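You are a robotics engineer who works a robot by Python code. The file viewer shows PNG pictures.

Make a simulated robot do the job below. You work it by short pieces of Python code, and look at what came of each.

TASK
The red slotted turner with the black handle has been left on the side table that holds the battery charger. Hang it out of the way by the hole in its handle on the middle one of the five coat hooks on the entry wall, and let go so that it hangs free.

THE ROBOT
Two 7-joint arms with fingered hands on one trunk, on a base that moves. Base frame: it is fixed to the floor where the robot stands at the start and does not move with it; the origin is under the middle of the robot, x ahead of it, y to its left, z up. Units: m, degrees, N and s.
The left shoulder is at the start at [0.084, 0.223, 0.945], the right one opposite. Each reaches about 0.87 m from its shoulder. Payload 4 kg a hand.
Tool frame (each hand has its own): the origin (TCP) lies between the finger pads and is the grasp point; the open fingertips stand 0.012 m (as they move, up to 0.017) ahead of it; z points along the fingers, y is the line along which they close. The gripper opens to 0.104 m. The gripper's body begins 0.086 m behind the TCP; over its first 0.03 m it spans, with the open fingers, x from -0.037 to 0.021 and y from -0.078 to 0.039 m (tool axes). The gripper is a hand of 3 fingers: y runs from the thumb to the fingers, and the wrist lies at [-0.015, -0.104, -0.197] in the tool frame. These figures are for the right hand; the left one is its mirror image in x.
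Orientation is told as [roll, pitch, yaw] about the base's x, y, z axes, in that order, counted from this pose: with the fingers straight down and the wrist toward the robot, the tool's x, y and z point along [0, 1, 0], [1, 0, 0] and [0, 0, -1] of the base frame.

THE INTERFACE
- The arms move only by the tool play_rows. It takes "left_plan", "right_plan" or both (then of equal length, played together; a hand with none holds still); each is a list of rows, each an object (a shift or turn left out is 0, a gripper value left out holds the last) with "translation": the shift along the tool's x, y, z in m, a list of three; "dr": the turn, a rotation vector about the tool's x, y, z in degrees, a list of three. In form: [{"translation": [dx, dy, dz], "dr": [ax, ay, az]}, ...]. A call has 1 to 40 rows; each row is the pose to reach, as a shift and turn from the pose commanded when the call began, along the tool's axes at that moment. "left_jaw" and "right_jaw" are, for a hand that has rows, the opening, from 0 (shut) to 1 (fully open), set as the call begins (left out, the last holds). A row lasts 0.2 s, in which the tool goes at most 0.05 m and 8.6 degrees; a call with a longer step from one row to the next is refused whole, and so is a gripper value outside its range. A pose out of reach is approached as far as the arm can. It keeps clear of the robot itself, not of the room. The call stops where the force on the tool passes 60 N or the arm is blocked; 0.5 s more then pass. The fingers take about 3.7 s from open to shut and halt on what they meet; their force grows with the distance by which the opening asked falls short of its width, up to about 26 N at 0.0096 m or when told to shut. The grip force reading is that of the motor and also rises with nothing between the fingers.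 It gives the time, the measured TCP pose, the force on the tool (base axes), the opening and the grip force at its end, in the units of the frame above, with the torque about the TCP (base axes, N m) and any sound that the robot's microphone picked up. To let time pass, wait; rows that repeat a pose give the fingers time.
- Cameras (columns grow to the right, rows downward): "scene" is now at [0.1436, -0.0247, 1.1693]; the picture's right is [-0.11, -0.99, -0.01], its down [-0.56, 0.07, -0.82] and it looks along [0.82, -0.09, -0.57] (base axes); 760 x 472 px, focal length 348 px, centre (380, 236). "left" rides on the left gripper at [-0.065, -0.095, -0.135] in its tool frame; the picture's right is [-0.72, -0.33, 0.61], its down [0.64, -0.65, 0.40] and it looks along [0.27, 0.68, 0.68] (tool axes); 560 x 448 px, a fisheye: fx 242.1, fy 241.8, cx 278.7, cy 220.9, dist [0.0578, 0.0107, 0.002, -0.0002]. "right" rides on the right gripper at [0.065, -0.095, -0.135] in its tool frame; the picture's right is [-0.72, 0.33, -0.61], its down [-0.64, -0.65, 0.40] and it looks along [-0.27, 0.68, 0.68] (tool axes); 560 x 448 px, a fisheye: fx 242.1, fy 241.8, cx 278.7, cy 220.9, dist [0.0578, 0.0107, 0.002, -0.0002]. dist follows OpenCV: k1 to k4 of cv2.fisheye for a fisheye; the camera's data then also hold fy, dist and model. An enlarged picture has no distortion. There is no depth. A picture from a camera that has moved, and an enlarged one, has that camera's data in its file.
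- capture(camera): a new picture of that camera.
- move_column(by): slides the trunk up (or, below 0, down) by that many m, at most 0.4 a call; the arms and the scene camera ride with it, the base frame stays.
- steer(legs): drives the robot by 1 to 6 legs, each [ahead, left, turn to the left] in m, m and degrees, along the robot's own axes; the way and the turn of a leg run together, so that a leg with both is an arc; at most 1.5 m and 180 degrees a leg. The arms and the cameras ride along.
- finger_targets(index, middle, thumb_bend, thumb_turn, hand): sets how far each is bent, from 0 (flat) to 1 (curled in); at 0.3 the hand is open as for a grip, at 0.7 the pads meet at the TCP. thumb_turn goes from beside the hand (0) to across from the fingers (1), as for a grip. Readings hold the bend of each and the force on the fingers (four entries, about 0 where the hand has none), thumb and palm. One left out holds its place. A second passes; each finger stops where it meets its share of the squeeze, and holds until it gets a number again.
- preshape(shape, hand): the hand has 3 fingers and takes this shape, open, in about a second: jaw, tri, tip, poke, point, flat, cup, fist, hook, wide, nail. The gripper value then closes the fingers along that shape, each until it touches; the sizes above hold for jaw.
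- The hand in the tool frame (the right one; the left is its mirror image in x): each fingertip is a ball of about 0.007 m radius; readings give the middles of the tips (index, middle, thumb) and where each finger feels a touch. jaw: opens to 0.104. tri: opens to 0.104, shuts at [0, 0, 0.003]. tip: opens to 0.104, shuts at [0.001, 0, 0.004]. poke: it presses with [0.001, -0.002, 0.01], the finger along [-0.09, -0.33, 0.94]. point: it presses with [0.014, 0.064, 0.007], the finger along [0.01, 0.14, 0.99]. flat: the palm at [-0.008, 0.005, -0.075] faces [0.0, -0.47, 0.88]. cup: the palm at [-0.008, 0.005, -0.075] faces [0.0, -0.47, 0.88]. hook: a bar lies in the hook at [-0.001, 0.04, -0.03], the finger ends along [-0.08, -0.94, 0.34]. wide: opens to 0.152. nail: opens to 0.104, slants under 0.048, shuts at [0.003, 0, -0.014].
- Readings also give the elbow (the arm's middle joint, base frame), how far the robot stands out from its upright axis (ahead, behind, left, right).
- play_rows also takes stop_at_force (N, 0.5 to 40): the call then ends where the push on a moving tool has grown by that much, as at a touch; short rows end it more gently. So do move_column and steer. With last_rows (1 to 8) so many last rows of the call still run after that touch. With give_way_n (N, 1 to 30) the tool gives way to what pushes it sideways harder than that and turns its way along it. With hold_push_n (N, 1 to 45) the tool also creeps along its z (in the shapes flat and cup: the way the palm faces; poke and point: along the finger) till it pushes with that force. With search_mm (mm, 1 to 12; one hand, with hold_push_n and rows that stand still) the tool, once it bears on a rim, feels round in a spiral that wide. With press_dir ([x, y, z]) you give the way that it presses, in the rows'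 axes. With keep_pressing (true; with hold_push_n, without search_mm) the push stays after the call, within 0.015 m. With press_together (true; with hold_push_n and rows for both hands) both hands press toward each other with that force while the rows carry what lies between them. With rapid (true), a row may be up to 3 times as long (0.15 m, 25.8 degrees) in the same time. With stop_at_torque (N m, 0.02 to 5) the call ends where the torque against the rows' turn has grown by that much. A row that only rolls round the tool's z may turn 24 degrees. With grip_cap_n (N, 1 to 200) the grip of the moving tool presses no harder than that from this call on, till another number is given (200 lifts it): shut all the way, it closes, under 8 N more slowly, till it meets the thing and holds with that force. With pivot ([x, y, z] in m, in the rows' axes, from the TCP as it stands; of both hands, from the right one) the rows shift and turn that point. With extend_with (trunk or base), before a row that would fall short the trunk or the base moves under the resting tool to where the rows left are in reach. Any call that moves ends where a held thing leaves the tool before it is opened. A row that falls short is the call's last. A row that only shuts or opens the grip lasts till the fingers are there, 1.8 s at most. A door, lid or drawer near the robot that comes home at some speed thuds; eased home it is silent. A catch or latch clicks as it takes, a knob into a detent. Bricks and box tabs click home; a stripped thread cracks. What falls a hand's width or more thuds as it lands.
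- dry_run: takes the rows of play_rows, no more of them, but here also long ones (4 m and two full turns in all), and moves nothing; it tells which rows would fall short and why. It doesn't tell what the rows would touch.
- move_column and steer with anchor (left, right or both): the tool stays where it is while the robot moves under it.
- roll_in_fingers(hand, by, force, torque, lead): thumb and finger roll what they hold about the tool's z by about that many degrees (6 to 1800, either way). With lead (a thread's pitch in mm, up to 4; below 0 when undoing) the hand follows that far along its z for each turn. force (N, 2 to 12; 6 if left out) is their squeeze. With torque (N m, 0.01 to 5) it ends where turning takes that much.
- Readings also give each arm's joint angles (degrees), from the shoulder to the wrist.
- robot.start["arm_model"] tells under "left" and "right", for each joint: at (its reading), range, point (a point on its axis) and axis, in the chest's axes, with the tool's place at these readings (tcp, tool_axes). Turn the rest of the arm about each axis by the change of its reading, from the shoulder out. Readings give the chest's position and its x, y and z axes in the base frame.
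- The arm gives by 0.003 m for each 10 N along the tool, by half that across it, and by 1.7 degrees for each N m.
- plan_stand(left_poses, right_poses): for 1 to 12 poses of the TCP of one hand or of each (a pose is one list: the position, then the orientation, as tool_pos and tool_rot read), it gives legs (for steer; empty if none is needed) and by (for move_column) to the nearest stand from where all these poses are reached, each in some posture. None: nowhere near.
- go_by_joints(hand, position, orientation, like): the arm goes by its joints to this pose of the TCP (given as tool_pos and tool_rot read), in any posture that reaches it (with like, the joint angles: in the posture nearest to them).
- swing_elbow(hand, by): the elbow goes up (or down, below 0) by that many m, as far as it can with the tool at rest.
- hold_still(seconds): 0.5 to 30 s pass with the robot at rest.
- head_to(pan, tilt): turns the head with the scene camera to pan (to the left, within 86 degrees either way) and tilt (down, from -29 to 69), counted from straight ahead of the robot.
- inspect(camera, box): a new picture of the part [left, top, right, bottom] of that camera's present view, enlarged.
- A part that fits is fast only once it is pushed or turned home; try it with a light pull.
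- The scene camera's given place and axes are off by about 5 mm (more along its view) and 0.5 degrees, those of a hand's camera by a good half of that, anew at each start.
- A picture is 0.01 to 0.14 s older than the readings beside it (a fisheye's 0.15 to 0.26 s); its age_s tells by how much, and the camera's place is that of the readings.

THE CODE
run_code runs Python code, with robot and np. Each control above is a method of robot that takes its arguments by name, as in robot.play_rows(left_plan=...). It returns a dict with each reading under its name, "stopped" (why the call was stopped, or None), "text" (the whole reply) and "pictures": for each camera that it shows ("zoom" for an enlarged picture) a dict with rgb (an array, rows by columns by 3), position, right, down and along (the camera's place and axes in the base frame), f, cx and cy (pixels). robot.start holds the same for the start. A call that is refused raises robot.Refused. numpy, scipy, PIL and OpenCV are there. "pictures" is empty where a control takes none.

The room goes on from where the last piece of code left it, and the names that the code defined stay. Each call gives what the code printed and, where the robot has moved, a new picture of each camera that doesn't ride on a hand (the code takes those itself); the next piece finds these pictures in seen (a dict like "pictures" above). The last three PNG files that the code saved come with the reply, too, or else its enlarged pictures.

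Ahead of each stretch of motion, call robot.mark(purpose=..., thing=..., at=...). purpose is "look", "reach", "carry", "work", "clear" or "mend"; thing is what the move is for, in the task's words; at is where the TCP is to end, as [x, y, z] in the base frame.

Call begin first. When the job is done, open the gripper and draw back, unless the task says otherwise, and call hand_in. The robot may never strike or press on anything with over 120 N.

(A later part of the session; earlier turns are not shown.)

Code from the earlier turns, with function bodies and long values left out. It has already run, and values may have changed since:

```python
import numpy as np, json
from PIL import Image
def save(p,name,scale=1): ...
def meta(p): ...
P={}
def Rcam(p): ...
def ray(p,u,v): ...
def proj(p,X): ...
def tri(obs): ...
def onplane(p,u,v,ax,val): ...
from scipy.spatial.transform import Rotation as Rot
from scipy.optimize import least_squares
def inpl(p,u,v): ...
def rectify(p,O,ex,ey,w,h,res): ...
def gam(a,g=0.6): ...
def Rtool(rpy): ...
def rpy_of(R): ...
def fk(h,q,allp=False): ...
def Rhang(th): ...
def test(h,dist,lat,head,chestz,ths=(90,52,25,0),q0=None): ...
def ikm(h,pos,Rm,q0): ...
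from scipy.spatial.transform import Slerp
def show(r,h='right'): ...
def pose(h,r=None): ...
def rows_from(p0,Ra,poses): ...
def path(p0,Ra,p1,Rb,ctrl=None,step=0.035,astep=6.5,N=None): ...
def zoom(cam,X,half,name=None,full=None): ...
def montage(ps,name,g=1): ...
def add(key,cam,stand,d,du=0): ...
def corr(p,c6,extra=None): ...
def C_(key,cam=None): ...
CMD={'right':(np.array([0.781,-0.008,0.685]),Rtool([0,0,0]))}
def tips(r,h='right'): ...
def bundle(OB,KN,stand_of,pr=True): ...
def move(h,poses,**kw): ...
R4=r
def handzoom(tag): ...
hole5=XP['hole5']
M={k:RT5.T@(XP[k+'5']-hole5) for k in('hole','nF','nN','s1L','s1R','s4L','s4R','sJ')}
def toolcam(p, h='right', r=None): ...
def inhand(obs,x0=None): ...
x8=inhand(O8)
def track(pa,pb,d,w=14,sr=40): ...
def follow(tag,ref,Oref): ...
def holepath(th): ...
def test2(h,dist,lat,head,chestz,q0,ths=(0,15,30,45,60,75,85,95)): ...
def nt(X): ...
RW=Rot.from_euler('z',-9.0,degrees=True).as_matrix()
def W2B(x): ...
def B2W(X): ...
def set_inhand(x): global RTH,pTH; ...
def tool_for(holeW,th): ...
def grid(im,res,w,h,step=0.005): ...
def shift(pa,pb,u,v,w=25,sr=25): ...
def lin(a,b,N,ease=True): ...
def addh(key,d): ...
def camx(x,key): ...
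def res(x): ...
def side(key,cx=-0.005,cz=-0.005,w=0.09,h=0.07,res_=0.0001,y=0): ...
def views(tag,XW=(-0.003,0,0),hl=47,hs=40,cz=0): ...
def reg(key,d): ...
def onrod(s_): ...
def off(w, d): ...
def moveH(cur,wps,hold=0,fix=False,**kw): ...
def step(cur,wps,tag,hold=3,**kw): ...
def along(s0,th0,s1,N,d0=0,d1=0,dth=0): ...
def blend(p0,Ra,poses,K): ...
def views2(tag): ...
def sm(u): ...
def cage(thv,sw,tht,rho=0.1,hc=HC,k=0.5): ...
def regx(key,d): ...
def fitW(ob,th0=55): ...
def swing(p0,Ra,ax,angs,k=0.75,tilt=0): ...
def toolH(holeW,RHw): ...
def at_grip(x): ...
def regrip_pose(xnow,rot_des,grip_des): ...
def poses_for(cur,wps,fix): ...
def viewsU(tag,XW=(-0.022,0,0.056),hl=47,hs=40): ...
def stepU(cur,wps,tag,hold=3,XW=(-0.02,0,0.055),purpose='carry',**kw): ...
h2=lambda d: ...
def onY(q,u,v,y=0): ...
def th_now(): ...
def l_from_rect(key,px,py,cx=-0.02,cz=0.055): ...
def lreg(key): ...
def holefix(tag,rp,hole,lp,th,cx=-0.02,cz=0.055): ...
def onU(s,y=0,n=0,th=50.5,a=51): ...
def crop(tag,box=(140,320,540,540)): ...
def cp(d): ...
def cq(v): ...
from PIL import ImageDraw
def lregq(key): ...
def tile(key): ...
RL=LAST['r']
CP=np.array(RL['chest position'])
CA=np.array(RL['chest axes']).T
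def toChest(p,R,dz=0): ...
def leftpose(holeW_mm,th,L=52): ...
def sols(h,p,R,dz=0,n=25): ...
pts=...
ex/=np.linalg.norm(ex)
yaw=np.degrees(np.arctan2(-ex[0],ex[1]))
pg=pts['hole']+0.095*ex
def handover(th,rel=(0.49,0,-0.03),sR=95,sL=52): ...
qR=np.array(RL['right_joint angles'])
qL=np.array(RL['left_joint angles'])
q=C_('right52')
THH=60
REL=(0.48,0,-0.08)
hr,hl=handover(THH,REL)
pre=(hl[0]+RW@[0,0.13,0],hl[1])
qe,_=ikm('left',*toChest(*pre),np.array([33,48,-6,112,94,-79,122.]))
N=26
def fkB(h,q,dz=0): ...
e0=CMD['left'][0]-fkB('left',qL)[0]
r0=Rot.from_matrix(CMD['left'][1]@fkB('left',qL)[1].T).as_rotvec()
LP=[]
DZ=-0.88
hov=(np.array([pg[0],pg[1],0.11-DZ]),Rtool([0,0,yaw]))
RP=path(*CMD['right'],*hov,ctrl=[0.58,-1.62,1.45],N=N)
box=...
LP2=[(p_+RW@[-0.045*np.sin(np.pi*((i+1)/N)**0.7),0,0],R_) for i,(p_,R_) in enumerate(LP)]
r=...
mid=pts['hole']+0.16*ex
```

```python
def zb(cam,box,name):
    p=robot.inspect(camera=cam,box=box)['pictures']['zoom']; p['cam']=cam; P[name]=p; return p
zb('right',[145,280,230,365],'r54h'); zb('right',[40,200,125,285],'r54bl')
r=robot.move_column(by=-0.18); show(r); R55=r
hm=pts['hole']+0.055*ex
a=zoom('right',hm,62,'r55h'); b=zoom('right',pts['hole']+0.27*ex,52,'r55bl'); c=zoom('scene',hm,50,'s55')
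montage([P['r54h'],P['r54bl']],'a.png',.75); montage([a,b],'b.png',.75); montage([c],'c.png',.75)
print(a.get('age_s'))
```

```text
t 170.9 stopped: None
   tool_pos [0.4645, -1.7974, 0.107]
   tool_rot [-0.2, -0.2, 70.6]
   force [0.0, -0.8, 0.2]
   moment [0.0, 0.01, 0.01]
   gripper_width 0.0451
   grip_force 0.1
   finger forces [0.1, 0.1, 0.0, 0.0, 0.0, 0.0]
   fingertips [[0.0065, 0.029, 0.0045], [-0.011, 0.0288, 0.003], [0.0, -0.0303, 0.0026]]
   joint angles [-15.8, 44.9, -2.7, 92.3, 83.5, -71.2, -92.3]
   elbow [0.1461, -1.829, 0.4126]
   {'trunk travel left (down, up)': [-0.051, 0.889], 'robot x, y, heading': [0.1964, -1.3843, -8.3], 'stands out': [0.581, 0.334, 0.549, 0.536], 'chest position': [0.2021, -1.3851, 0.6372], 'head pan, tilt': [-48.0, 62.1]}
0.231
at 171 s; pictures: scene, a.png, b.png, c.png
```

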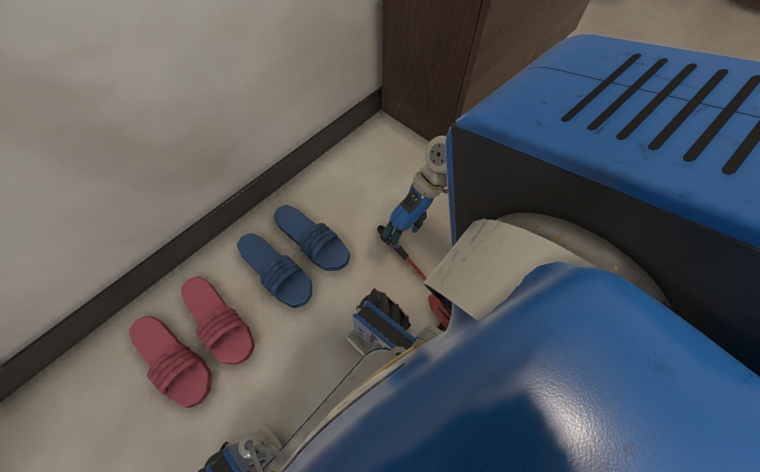

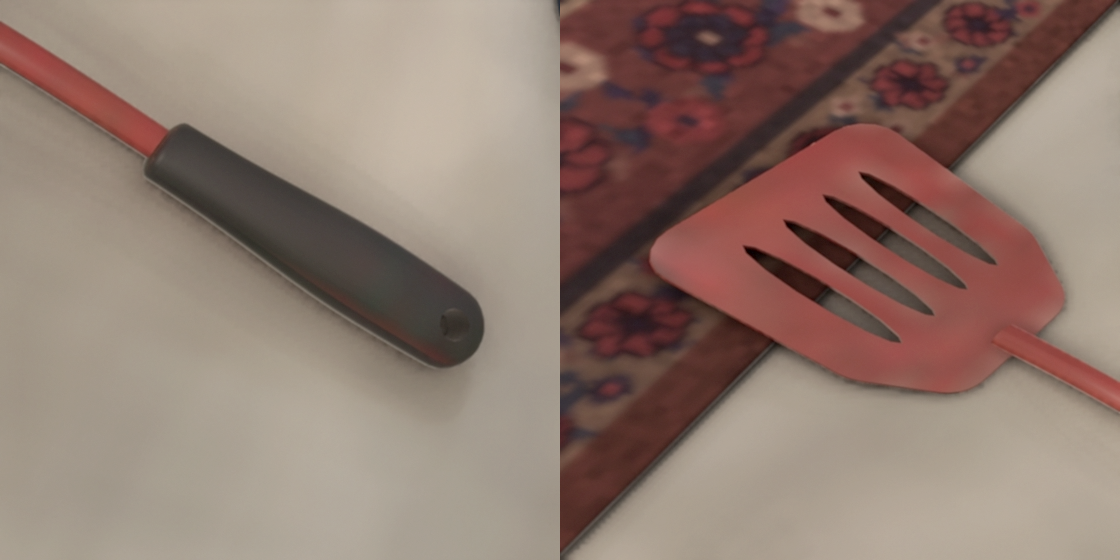

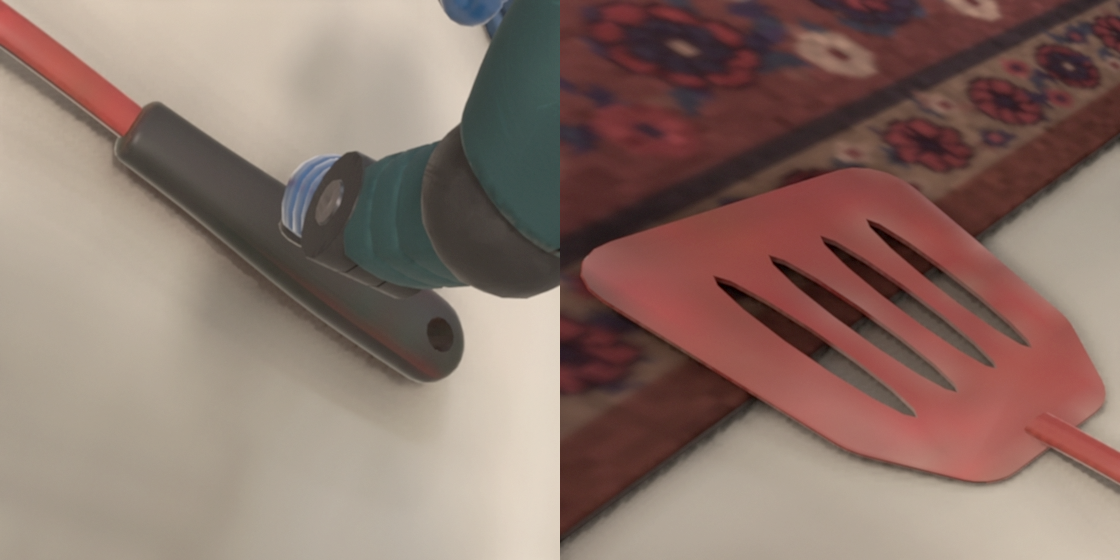

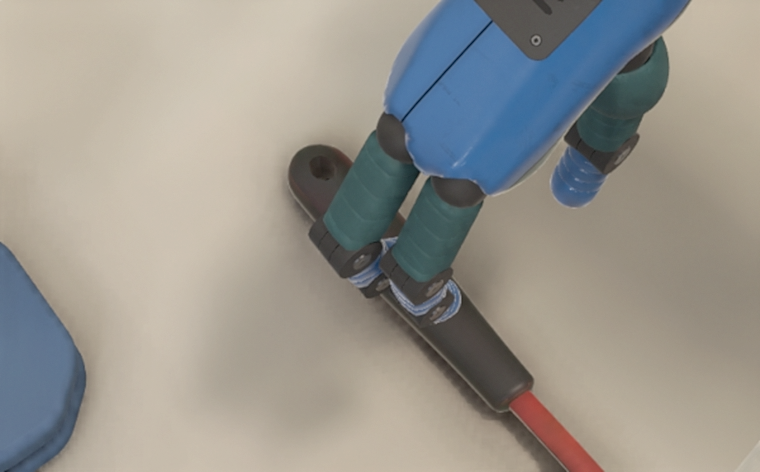

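```python
OB={'hole':{'r54h':(455,323),'r55h':(440,334),'s54':(286,118),'s55':(321,167)},
'nF':{'r54h':(169,129),'r55h':(142,109)},'nN':{'r54h':(148,158),'r55h':(121,138)},
'nC':{'r54h':(157,141),'r55h':(132,119),'s54':(364,211),'s55':(519,399)},
's1L':{'r54bl':(300,172),'r55bl':(308,220)},'s1R':{'r54bl':(437,265),'r55bl':(470,347),'s54':(444,348)},
's4L':{'r54bl':(184,246),'r55bl':(155,278)},'s4R':{'r54bl':(341,343),'r55bl':(357,416),'s54':(480,321)},'sJ':{'r54bl':(433,343),'r55bl':(467,430)}}
XF={}
for k,d in OB.items():
    XF[k],e=tri([(C_(c_),*uv) for c_,uv in d.items() if c_[0]=='r']); X2,e2=tri([(C_(c_),*uv) for c_,uv in d.items()])
    print(k,XF[k].round(4),e,X2.round(4),e2)
for k,z in(('hole',0.013),('nC',0.012)): print(k,{c_:onplane(C_(c_),*uv,2,z).round(4).tolist() for c_,uv in OB[k].items()})
def fitB(obs,R0,p0):
    def f(x):
        R=Rot.from_rotvec(x[:3]).as_matrix()@R0
        return np.concatenate([proj(C_(c_),x[3:]+R@M[k])-uv for k,c_,uv in obs])
    so=least_squares(f,np.r_[0,0,0,p0],x_scale=0.01); R=Rot.from_rotvec(so.x[:3]).as_matrix()@R0
    print('hole top',so.x[3:].round(4),'rpy',rpy_of(R).round(1),'rms',np.sqrt(np.mean(so.fun**2)).round(2)); return so.x[3:],R
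for tg in('54','55'):
    hf,Rf=fitB([(k,c_,uv) for k,d in OB.items() for c_,uv in d.items() if c_.startswith('r'+tg) and k!='nC'],Rtool([0,0,yaw]),pts['hole'])
Rf0=Rtool([0,0,rpy_of(Rf)[2]])
for k in XF: print(k,((XF[k]-XF['hole'])@Rf0*1000).round(1),(M[k]*1000).round(1))
for nm in('R6','R7','R8','R9'):
    rr=globals()[nm]; print(nm,rr['right_tool_pos'],rr['right_tool_rot'],tips(rr)[:,2],rr['right_fingertips'],rr.get('right_touch'))
print(R4['right_fingertips'],R4.get('right_touch'),R4['right_finger forces'],tips(R4)[:,2]); print(hole5,at_grip(x8),np.degrees(x8[:3]))
```

```text
hole [ 0.5522 -1.8274  0.0135] [0.0004, 0.0004] [ 0.5511 -1.8287  0.0182] [0.0009, 0.0023, 0.0011, 0.0023]
nF [ 0.4486 -1.7871  0.0132] [0.0003, 0.0003] [ 0.4486 -1.7871  0.0132] [0.0003, 0.0003]
nN [ 0.4457 -1.7957  0.0121] [0.0006, 0.0006] [ 0.4457 -1.7957  0.0121] [0.0006, 0.0006]
nC [ 0.4458 -1.7914  0.0162] [0.0005, 0.0005] [ 0.4452 -1.7924  0.0195] [0.0004, 0.0008, 0.0013, 0.0016]
s1L [ 0.2763 -1.7122  0.0128] [0.0, 0.0] [ 0.2763 -1.7122  0.0128] [0.0, 0.0]
s1R [ 0.3269 -1.7308  0.0096] [0.0001, 0.0001] [ 0.3263 -1.731   0.0097] [0.0007, 0.0005, 0.0013]
s4L [ 0.2633 -1.7484  0.0123] [0.0001, 0.0001] [ 0.2633 -1.7484  0.0123] [0.0001, 0.0001]
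s4R [ 0.3151 -1.7677  0.0125] [0.0001, 0.0001] [ 0.3136 -1.7673  0.0107] [0.0011, 0.0012, 0.0023]
sJ [ 0.3388 -1.76    0.011 ] [0.0001, 0.0001] [ 0.3388 -1.76    0.011 ] [0.0001, 0.0001]
hole {'r54h': [0.5525, -1.8277, 0.013], 'r55h': [0.5526, -1.8269, 0.013], 's54': [0.5528, -1.8319, 0.013], 's55': [0.555, -1.8322, 0.013]}
nC {'r54h': [0.4469, -1.791, 0.012], 'r55h': [0.4468, -1.7897, 0.012], 's54': [0.4453, -1.7959, 0.012], 's55': [0.448, -1.795, 0.012]}
hole top [ 0.5551 -1.8274  0.0068] rpy [ 0.3  2.9 70.9] rms 2.37
hole top [ 0.5545 -1.8267  0.0102] rpy [ 0.1  1.4 70.9] rms 2.46
hole [0. 0. 0.] [0. 0. 0.]
nF [111.2   4.1   0.4] [112.3   4.8   0.8]
nN [111.1  -5.    1.4] [112.7  -4.2   3.6]
nC [112.3  -0.9  -2.6] [112.5   0.3   2.2]
s1L [298.5  18.3   0.7] [304.   19.7   4.1]
s1R [244.5  17.4   4. ] [249.3  19.    7.7]
s4L [298.8 -20.1   1.2] [304.1 -19.7   4.3]
s4R [243.6 -21.3   1. ] [248.9 -19.5   8.9]
sJ [223.7  -6.3   2.5] [229.   -1.5   7.7]
R6 [0.7915, -0.0608, 0.6361] [-6.9, 0.0, 15.0] [0.6314 0.6335 0.6329] [[0.0058, 0.0293, 0.004], [-0.0115, 0.0292, 0.004], [-0.0001, -0.03, 0.0032]] None
R7 [0.795, -0.0612, 0.6322] [-6.9, 0.0, 15.0] [0.6275 0.6296 0.629 ] [[0.0058, 0.0293, 0.004], [-0.0115, 0.0292, 0.004], [-0.0001, -0.03, 0.0032]] None
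R8 [0.7951, -0.0609, 0.6323] [-6.9, 0.0, 15.1] [0.6271 0.6283 0.6291] [[0.0059, 0.0118, 0.0045], [-0.0115, 0.0134, 0.0054], [0.0005, -0.0162, 0.0032]] [[0.0052, 0.0082, 0.0044], [-0.0116, 0.0078, 0.0048], [-0.0006, -0.0118, 0.0038]]
R9 [0.7964, -0.0611, 0.6539] [-6.9, 0.0, 15.0] [0.6487 0.6499 0.6507] [[0.0059, 0.0118, 0.0045], [-0.0115, 0.0134, 0.0054], [0.0005, -0.0162, 0.0032]] [[0.0058, 0.008, 0.0038], [-0.0122, 0.0079, 0.005], [-0.0008, -0.0121, 0.0042]]
[[0.0082, 0.0127, 0.0036], [-0.0105, 0.0166, 0.0027], [-0.0029, -0.0154, 0.0036]] [[0.0064, 0.0095, 0.0041], [-0.011, 0.0118, 0.0029], [-0.0031, -0.0117, 0.003]] [17.8, 7.7, 0.1, 0.1, 25.4, 0.1] [0.6306 0.6315 0.6306]
[ 0.8203 -0.1523  0.6326] [-2.9466  0.8066  5.1041] [0.8562 7.016  0.8791]
at 171 s; pictures: none, as the robot has not moved
```

```python
yaw=71.0; Rg=Rtool([0,0,yaw]); ex=Rg[:,0]
cg=XF['hole']+0.094*ex-0.0005*Rg[:,1]; cg[2]=0.018; print(cg)
CMD['right']=pose('right')
robot.mark(purpose='mend',thing='red slotted turner',at=[float(cg[0]),float(cg[1]),0.012])
ps=path(*CMD['right'],cg,Rg,N=6)
r=move('right',ps+[ps[-1]]); R56=r
print(tips(r), (tips(r)-XF['hole'])@Rg)
montage(handzoom('56'),'a.png',.75)
montage([zoom('scene',cg,45,'s56')],'b.png',.7)
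```

```text
[ 0.4632 -1.7973  0.018 ]
t 173.1 stopped: None
   tool_pos [0.4678, -1.7985, 0.0178]
   tool_rot [0.3, 0.0, 71.2]
   force [-0.1, -0.5, -0.2]
   moment [0.0, 0.01, 0.01]
   gripper_width 0.0451
   grip_force 0.1
   finger forces [0.0, 0.0, 0.0, 0.0, 0.0, 0.0]
   fingertips [[0.0065, 0.029, 0.0045], [-0.011, 0.0288, 0.003], [0.0, -0.0303, 0.0026]]
   joint angles [-8.3, 37.9, -8.0, 72.4, 81.7, -67.2, -105.1]
   elbow [0.1861, -1.807, 0.3826]
   {"right joints allow a turn about the tool's z of": [90.0, -220.0], 'trunk travel left (down, up)': [-0.051, 0.889], 'robot x, y, heading': [0.1964, -1.3843, -8.3], 'stands out': [0.581, 0.334, 0.549, 0.538], 'chest position': [0.2021, -1.3851, 0.6372], 'head pan, tilt': [-48.0, 62.1]}
   {"right joints allow a turn about the tool's z of": [90.0, -220.0]}
[[ 0.471  -1.7689  0.0133]
 [ 0.4875 -1.7748  0.0147]
 [ 0.458  -1.8272  0.0152]] [[ 0.0959  0.0288  0.0002]
 [ 0.0784  0.0287 -0.0012]
 [ 0.0891 -0.0305 -0.0017]]
at 173 s; pictures: scene, a.png, b.png
```

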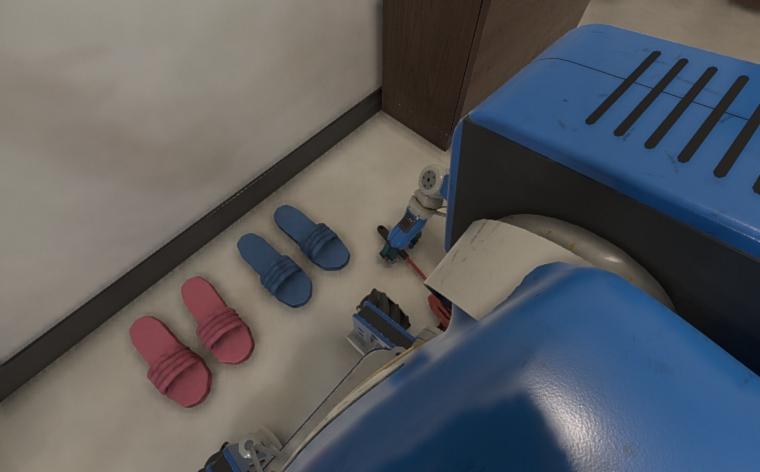

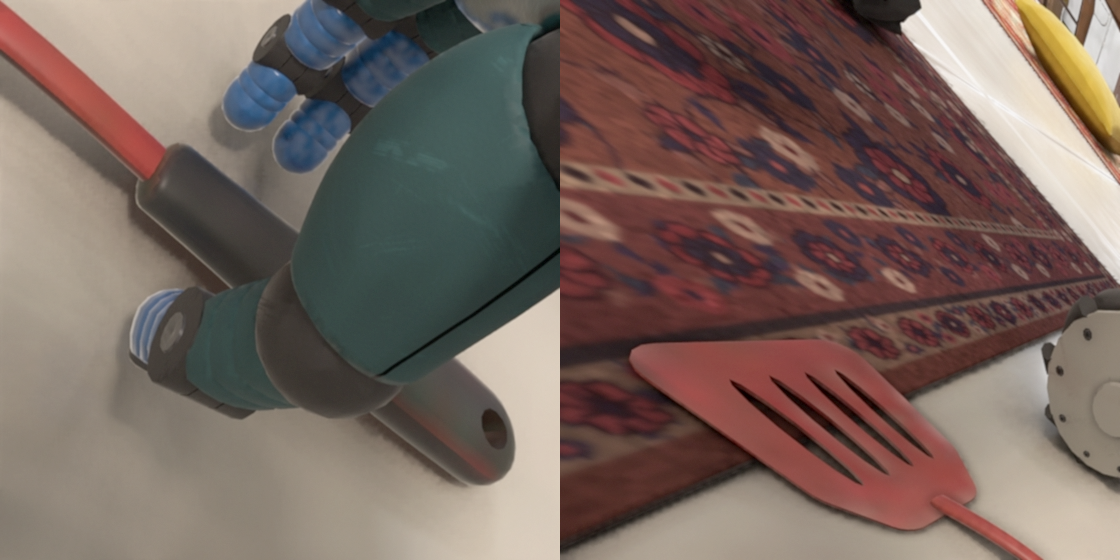

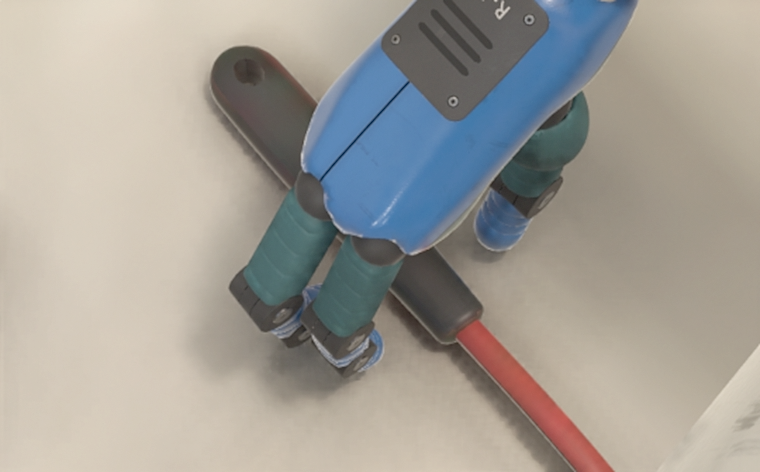

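```python
p,R=pose('right'); q=C_('r56n')
h_=onplane(q,494,428,2,0.0135); a_=onplane(q,167,149,2,0.0132); b_=onplane(q,143,181,2,0.0115)
print(h_,(h_-p)@R,((a_+b_)/2-p)@R)
for k,uv in(('hole',(494,428)),('nF',(167,149)),('nN',(143,181))): print(k,tri([(q,*uv)]+[(C_(c_),*u_) for c_,u_ in OB[k].items() if c_[0]=='r']))
nk=((a_+b_)/2-p)@R; hk=(h_-p)@R
dy=nk[1]+(hk[1]-nk[1])*0.16-0.0003; dx=nk[0]-0.0175; print(dx,dy)
if abs(dy)<0.006 and abs(dx)<0.009:
    p1=CMD['right'][0]+Rg@[dx,dy,0.003]; p2=p1+[0,0,-0.006]
    r=move('right',path(*CMD['right'],p1,Rg,N=2)+[(p1+(p2-p1)*i/7,Rg) for i in range(1,8)],stop_at_force=2); R57=r
    print(tips(r))
```

```text
[ 0.5537 -1.8264  0.0135] [-0.0903  0.0013  0.0038] [0.0211 0.0012 0.0056]
hole (array([ 0.5512, -1.8274,  0.0153]), [0.0005, 0.0006, 0.0004])
nF (array([ 0.448 , -1.7879,  0.016 ]), [0.0004, 0.0002, 0.0007])
nN (array([ 0.4453, -1.796 ,  0.0138]), [0.0001, 0.0006, 0.0006])
0.003562770578594932 0.0008982176507303318
t 175.1 stopped: stopped in row 7 (right hand): the force on the tool changed by as much as was asked; the commanded pose now lies on the row's line, as far along as the tool got
   tool_pos [0.4626, -1.7951, 0.0117]
   tool_rot [0.3, 0.0, 71.2]
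   force [-0.3, -0.3, -1.1]
   moment [0.01, -0.04, -0.02]
   gripper_width 0.0452
   grip_force 0.0
   finger forces [0.1, 0.0, 0.1, 0.0, 0.1, 0.1]
   fingertips [[0.0065, 0.029, 0.0045], [-0.011, 0.0288, 0.003], [0.0, -0.0303, 0.0026]]
   joint angles [-8.7, 37.5, -8.2, 72.1, 81.6, -66.6, -105.6]
   elbow [0.1851, -1.8057, 0.379]
   {"right joints allow a turn about the tool's z of": [90.0, -220.0], 'trunk travel left (down, up)': [-0.051, 0.889], 'robot x, y, heading': [0.1964, -1.3843, -8.3], 'stands out': [0.581, 0.334, 0.549, 0.536], 'chest position': [0.2021, -1.3851, 0.6372], 'head pan, tilt': [-48.0, 62.1], 'stopped in row 7 (right hand)': "the force on the tool changed by as much as was asked; the commanded pose now lies on the row's line, as far along as the tool got"}
   {"right joints allow a turn about the tool's z of": [90.0, -220.0]}
[[ 0.4658 -1.7655  0.0072]
 [ 0.4823 -1.7714  0.0086]
 [ 0.4528 -1.8238  0.0091]]
at 175 s; pictures: scene
```

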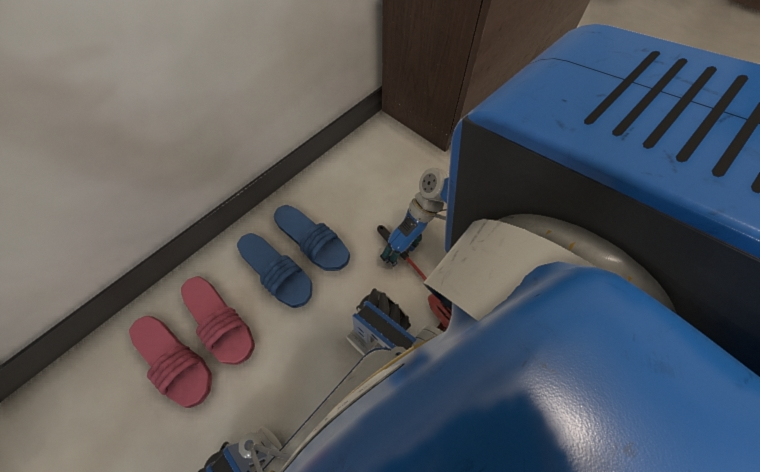

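```python
g=(CMD['right'][0]+[0,0,0.0005]-0.0008*Rg[:,1],CMD['right'][1])
r=move('right',[g]*7,right_jaw=0.0,grip_cap_n=16); R58=r
print(tips(r), r['right_bend'])
montage(handzoom('58'),'a.png',.75)
montage([zoom('scene',cg,45,'s58')],'b.png',.7)
```

```text
t 178.4 stopped: None
   tool_pos [0.4621, -1.7956, 0.012]
   tool_rot [0.2, 0.0, 71.2]
   force [-0.7, 0.3, -0.4]
   moment [0.0, -0.01, 0.01]
   gripper_width 0.0148
   grip_force 15.7
   finger forces [8.9, 5.4, 0.0, 0.1, 14.4, 0.0]
   fingertips [[0.0058, 0.0117, 0.0023], [-0.0116, 0.0124, 0.0045], [0.0008, -0.0171, 0.0035]]
   joint angles [-8.8, 37.5, -8.1, 72.0, 81.7, -66.7, -105.8]
   elbow [0.1861, -1.808, 0.3784]
   {"right joints allow a turn about the tool's z of": [90.0, -220.0], 'trunk travel left (down, up)': [-0.051, 0.889], 'robot x, y, heading': [0.1964, -1.3843, -8.3], 'stands out': [0.581, 0.334, 0.549, 0.537], 'chest position': [0.2021, -1.3851, 0.6372], 'head pan, tilt': [-48.0, 62.1]}
   {'right_mean force': [0.13, -0.24, -0.21], 'right_touch': [[0.0055, 0.0072, 0.0035], [-0.0109, 0.0073, 0.0029], [0.0005, -0.0123, 0.003]], "right joints allow a turn about the tool's z of": [90.0, -220.0]}
[[ 0.4604 -1.7827  0.0097]
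 [ 0.4771 -1.7876  0.0075]
 [ 0.4558 -1.8115  0.0085]] [0.68, 0.67, 0.62, 1.0]
at 178 s; pictures: scene, a.png, b.png
```

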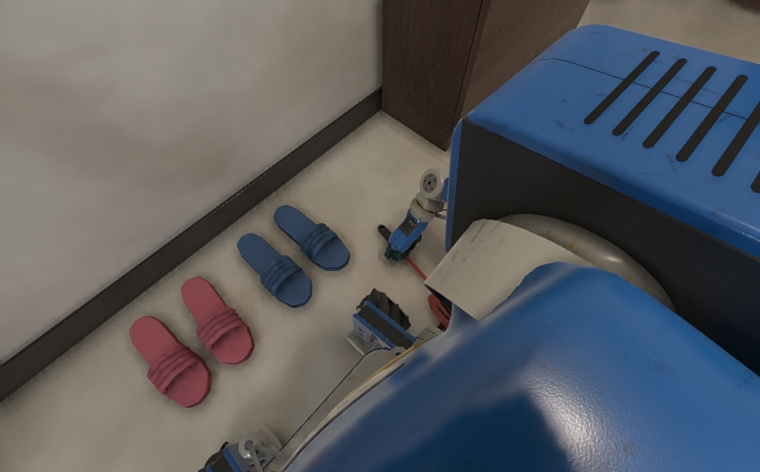

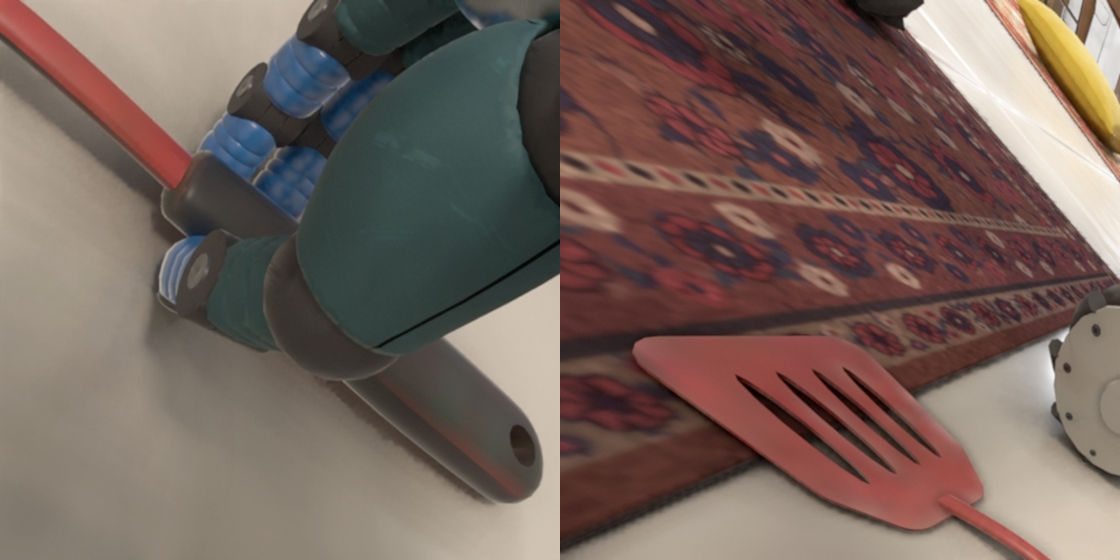

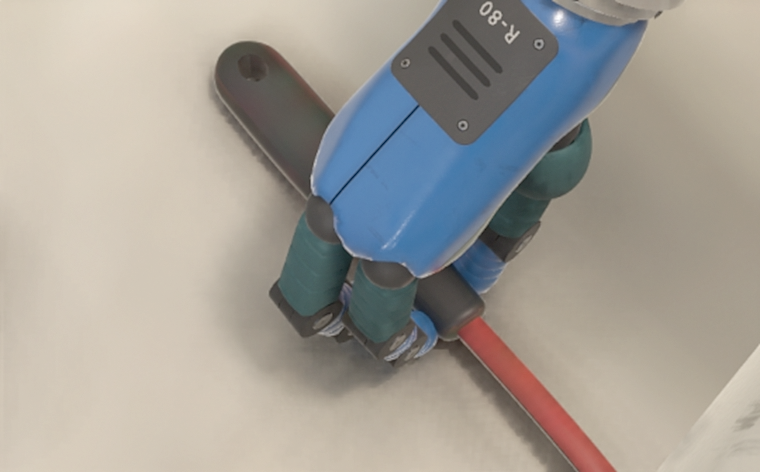

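```python
X,e=tri([(C_('right54'),131,61),(C_('l52t'),1075-560,255)]); rb=np.array([0.1964,-1.3843,0]); print('hub',(X-rb)@RW,e)
X,e=tri([(C_('right54'),166,207),(C_('r56b'),1110-560,395)]); print('wheel centre',(X-rb)@RW,e)
O58={'r58n':dict(hole=(522,444),nF=(193,158),nN=(170,190)),'r58b':dict(s1L=(286,367),s1R=(379,456),s4L=(176,374),s4R=(306,480),sJ=(380,500))}
x58=inhand(O58); print(at_grip(x58))
p,R=pose('right'); print('blade corners',[((p+R@[0.232,y_,0]-rb)@RW).round(3) for y_ in(0.04,-0.04)],'tcp',(p-rb)@RW)
p1=CMD['right'][0]+RW@[0.03,-0.02,0.09]
robot.mark(purpose='mend',thing='red slotted turner',at=p1.tolist())
ps=path(*CMD['right'],p1,CMD['right'][1],ctrl=CMD['right'][0]+[0,0,0.03],N=7)
r=move('right',ps); R59=r
montage(handzoom('59'),'a.png',.75)
O59,x59=follow('59','58',O58); print(at_grip(x59))
P['right59']=robot.capture(camera='right')['pictures']['right']; P['right59']['cam']='right'
P['left59']=robot.capture(camera='left')['pictures']['left']; P['left59']['cam']='left'
montage([P['right59'],P['left59']],'b.png',.8)
```

```text
hub [ 0.1087 -0.2097  0.25  ] [0.0061, 0.0061]
wheel centre [ 0.2425 -0.2311  0.064 ] [0.0033, 0.0033]
rot [ 3.5194 -0.3286  0.9254] hole [-0.098  -0.0012 -0.0002] rms 1.8528080682991837
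[-6.0016  0.0413  3.3632]
blade corners [array([ 0.105, -0.286,  0.013]), array([ 0.091, -0.365,  0.013])] tcp [ 0.3268 -0.3647  0.012 ]
t 180.3 stopped: None
   tool_pos [0.4889, -1.8207, 0.103]
   tool_rot [0.2, 0.1, 71.2]
   force [0.2, 0.2, -0.9]
   moment [-0.02, -0.02, 0.02]
   gripper_width 0.0148
   grip_force 16.1
   finger forces [8.7, 5.6, 0.1, 0.0, 14.2, 0.0]
   fingertips [[0.0058, 0.0117, 0.0023], [-0.0115, 0.0121, 0.0032], [0.0008, -0.0171, 0.0035]]
   joint angles [-9.9, 45.2, -3.5, 85.0, 84.5, -73.5, -94.8]
   elbow [0.1773, -1.8325, 0.4111]
   {"right joints allow a turn about the tool's z of": [110.0, -130.0], 'trunk travel left (down, up)': [-0.051, 0.889], 'robot x, y, heading': [0.1964, -1.3843, -8.4], 'stands out': [0.581, 0.334, 0.549, 0.554], 'chest position': [0.2021, -1.3852, 0.6372], 'head pan, tilt': [-48.0, 62.1]}
   {'right_touch': [[0.0063, 0.0075, 0.0028], [-0.0109, 0.0079, 0.0024], [0.0002, -0.0129, 0.0027]], "right joints allow a turn about the tool's z of": [110.0, -130.0]}
{'r59n': {'hole': (535.84, 445.88), 'nF': (190.53, 157.4), 'nN': (175.94, 175.88)}, 'r59b': {'s1L': (264.6, 386.28), 's1R': (350.33, 489.61), 's4L': (191.4, 392.66), 's4R': (294.65, 477.06), 'sJ': (380.92, 505.26)}}
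rot [26.6763 -3.6398  1.6436] hole [-0.0965 -0.0005 -0.0071] rms 10.866314141940114
[-4.9075 -0.6657  1.777 ]
at 180 s; pictures: scene, a.png, b.png
```

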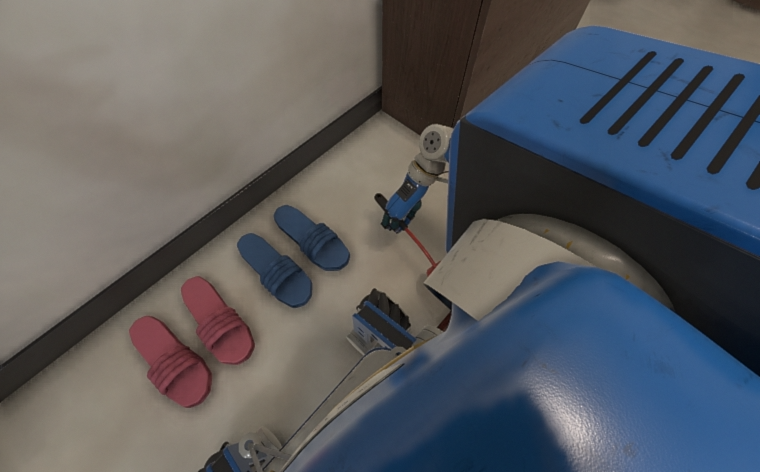

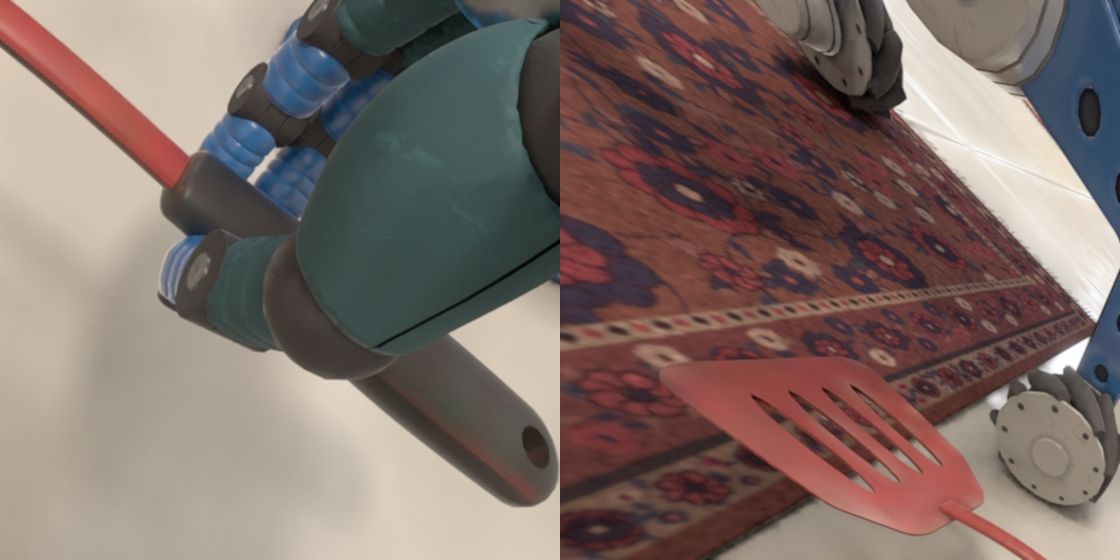

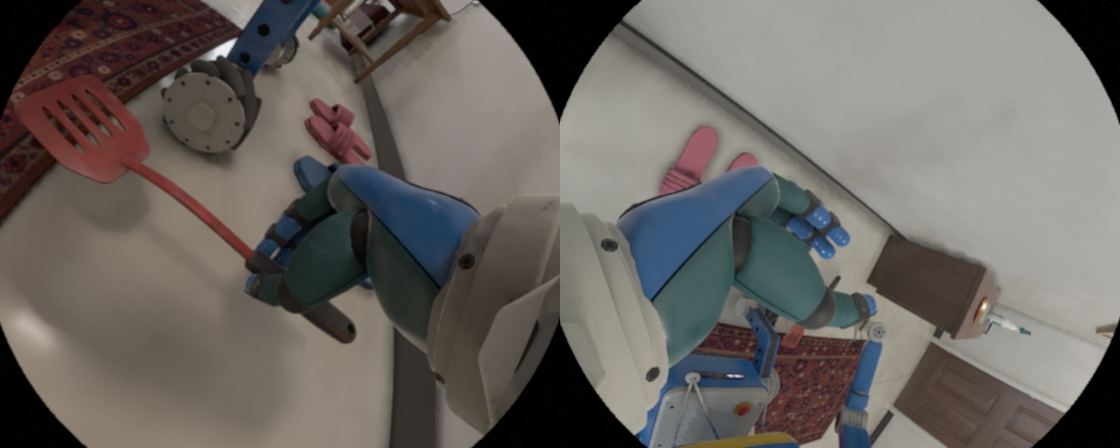

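```python
O59={'r59n':dict(hole=(536,447),nF=(192,158),nN=(170,191)),'r59b':dict(s1L=(291,385),s1R=(383,466),s4L=(191,394),s4R=(314,492),sJ=(383,505))}
x59=inhand(O59); print(at_grip(x59)); set_inhand(x59)
pL,RLf=pose('left'); print('left tcp',(pL-rb)@RW)
SL=51
H=RW@Rhang(60); gripL=pL+RW@[0,-0.13,0]+RLf@[0,0,0.003]; holeB=gripL-H[:,0]*SL/1000
Rt=H@RTH.T; pt=holeB-Rt@pTH; print('right target',(pt-rb)@RW,rpy_of(Rt))
p0,Ra=CMD['right']
Kp=np.array([p0,rb+RW@[0.40,-0.385,0.24],rb+RW@[0.455,-0.31,0.43],rb+RW@[0.48,-0.15,0.54],pt]); dk=np.r_[0,np.cumsum(np.linalg.norm(np.diff(Kp,axis=0),axis=1))]
from scipy.interpolate import CubicSpline
f=CubicSpline(dk/dk[-1],Kp); N=24; sl=Slerp([0,1],Rot.from_matrix([Ra,Rt]))
ps=[(f(sm(i/N)),sl(sm(i/N)**1.5).as_matrix()) for i in range(1,N+1)]
print('blade tip',[((p_+R_@(pTH+RTH@[0.33,0.04,0])-rb)@RW).round(2).tolist() for p_,R_ in ps[::3]])
dr=robot.dry_run(right_plan=rows_from(p0,Ra,ps))['text']; print(dr)
if dr.startswith('every'):
    robot.mark(purpose='mend',thing='red slotted turner',at=pt.tolist())
    r=move('right',ps)
    r=robot.head_to(pan=3,tilt=38); R60=r; show(r,'left')
    montage(handzoom('60'),'a.png',.75)
    for c_ in('left','right'):
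        P[c_+'60']=robot.capture(camera=c_)['pictures'][c_]; P[c_+'60']['cam']=c_
    montage([P['right60'],P['left60']],'b.png',.8)
```

```text
rot [ 3.0037 -2.8368  1.4387] hole [-0.0981 -0.0019 -0.0043] rms 0.7476686393495453
[-6.4372  0.1538  3.3035]
left tcp [0.5375 0.1365 0.5789]
right target [0.4949 0.003  0.5582] [-29.2072  -1.853   83.7674]
blade tip [[0.14, -0.3, 0.11], [0.16, -0.31, 0.16], [0.19, -0.3, 0.24], [0.22, -0.28, 0.33], [0.24, -0.22, 0.4], [0.26, -0.14, 0.44], [0.28, -0.05, 0.46], [0.29, 0.01, 0.45]]
every row is in reach
right fingertips at the last pose, as now bent (base frame): [[0.682, -1.448, 0.554], [0.697, -1.449, 0.563], [0.684, -1.476, 0.556]]
t 186.3 stopped: None
   tool_pos [0.6849, -1.4597, 0.5593]
   tool_rot [-29.3, -2.0, 83.3]
   force [0.1, -0.5, -0.1]
   moment [0.01, -0.05, 0.0]
   gripper_width 0.014
   grip_force 16.6
   finger forces [8.1, 6.0, 0.1, 0.0, 14.2, 0.0]
   fingertips [[0.0067, 0.0114, 0.0047], [-0.0115, 0.0121, 0.0032], [0.0008, -0.0171, 0.0035]]
   joint angles [58.3, 41.1, -29.0, 124.9, 70.6, -81.6, -21.3]
   elbow [0.4915, -1.8041, 0.5499]
   {"right joints allow a turn about the tool's z of": [90.0, -180.0], 'trunk travel left (down, up)': [-0.051, 0.889], 'robot x, y, heading': [0.1964, -1.3843, -8.3], 'stands out': [0.582, 0.334, 0.55, 0.45], 'chest position': [0.203, -1.3846, 0.6396], 'head pan, tilt': [-48.0, 62.1]}
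   {'right_touch': [[0.0069, 0.0057, 0.0036], [-0.0111, 0.0076, 0.0022], [-0.0006, -0.0125, 0.0034]], "right joints allow a turn about the tool's z of": [90.0, -180.0]}
t 187.9 stopped: None
   tool_pos [0.7488, -1.3329, 0.5787]
   tool_rot [-89.9, 59.9, -9.3]
   force [0.4, 0.1, -0.8]
   moment [0.04, -0.01, 0.02]
   gripper_width 0.042
   grip_force 0.1
   finger forces [0.1, 0.0, 0.1, 0.1, 0.0, 0.0]
   fingertips [[-0.0059, 0.0293, 0.0039], [0.0114, 0.0295, 0.0041], [0.0001, -0.0304, 0.0024]]
   joint angles [30.0, 54.6, -6.0, 113.0, 99.4, -71.8, 114.7]
   elbow [0.494, -0.9552, 0.4946]
   {'trunk travel left (down, up)': [-0.051, 0.889], 'robot x, y, heading': [0.1964, -1.3843, -8.3], 'stands out': [0.581, 0.334, 0.55, 0.449], 'chest position': [0.203, -1.3845, 0.6396], 'head pan, tilt': [3.0, 37.9]}
at 188 s; pictures: scene, a.png, b.png
```

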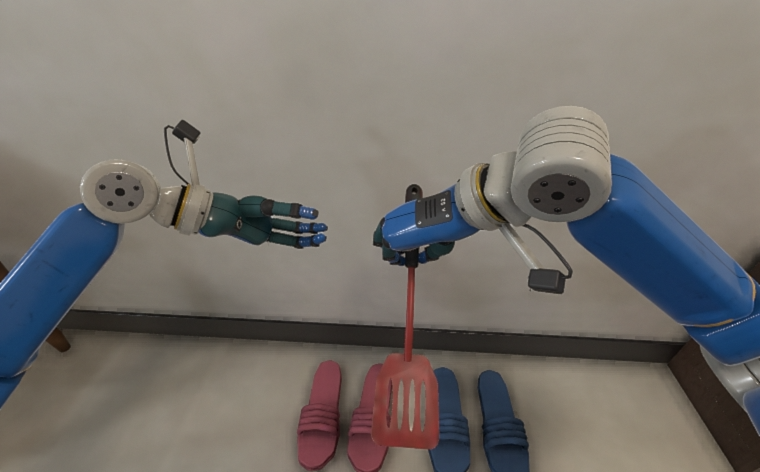

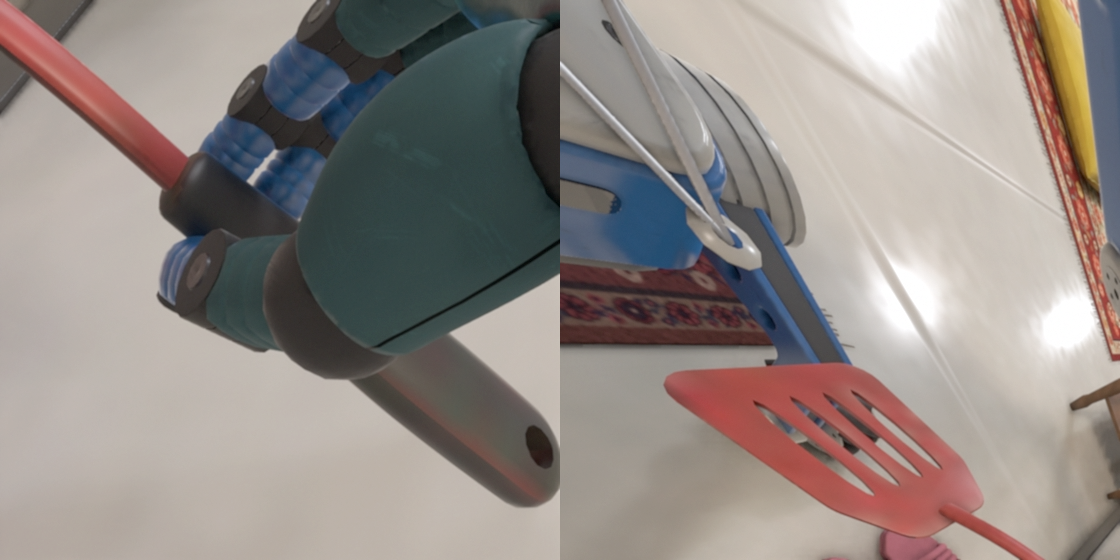

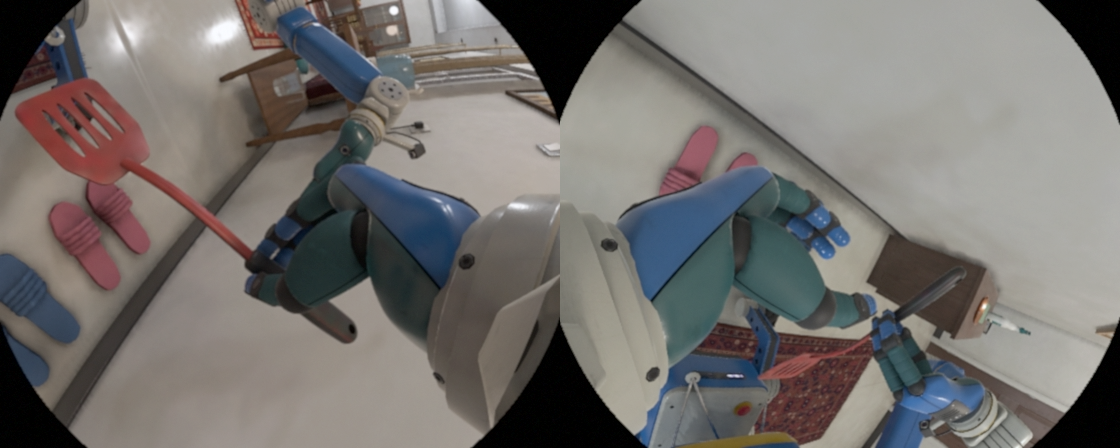

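```python
O60={'r60n':dict(hole=(539,446),nF=(191,159),nN=(169,192)),'r60b':dict(s1L=(291,391),s1R=(383,471),s4L=(193,401),s4R=(314,496),sJ=(382,507))}
x60=inhand(O60); set_inhand(x60)
p,R=pose('right'); pL,RLf=pose('left')
holeB=p+R@pTH; HB=R@RTH; print('hole mid in left tool',RLf.T@(holeB-pL)); print(RLf.T@HB)
a=zb('left',[305,255,415,365],'l60h'); b=zb('left',[195,320,290,400],'l60b')
c=zb('scene',[285,170,455,276],'s60h'); d=zb('scene',[320,345,490,455],'s60b')
def overlay(key,Rw,pw,extra=()):
    im=Image.fromarray(gam(np.asarray(P[key]['rgb']).astype(np.uint8),.7)); dr=ImageDraw.Draw(im)
    for X in [pw+Rw@M[k] for k in M]+list(extra):
        u,v=proj(C_(key),X); dr.line([u-4,v,u+4,v],fill=(255,255,0)); dr.line([u,v-4,u,v+4],fill=(255,255,0))
    return np.asarray(im)
Rw=R@Rot.from_rotvec(x60[:3]).as_matrix(); pw=p+R@x60[3:]; ext=list(tips(r,'left'))+list(tips(r,'right'))
montage([overlay('l60h',Rw,pw,ext),overlay('l60b',Rw,pw)],'a.png'); montage([overlay('s60h',Rw,pw,ext)],'b.png'); montage([overlay('s60b',Rw,pw)],'c.png')
```

```text
rot [ 3.6536 -3.619   1.3617] hole [-0.0981 -0.0016 -0.0052] rms 0.9478672475231008
hole mid in left tool [-0.0517 -0.0024  0.1347]
[[ 0.9999 -0.0014 -0.0136]
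 [ 0.0136  0.0104  0.9999]
 [-0.0012 -0.9999  0.0104]]
at 188 s; pictures: a.png, b.png, c.png
```

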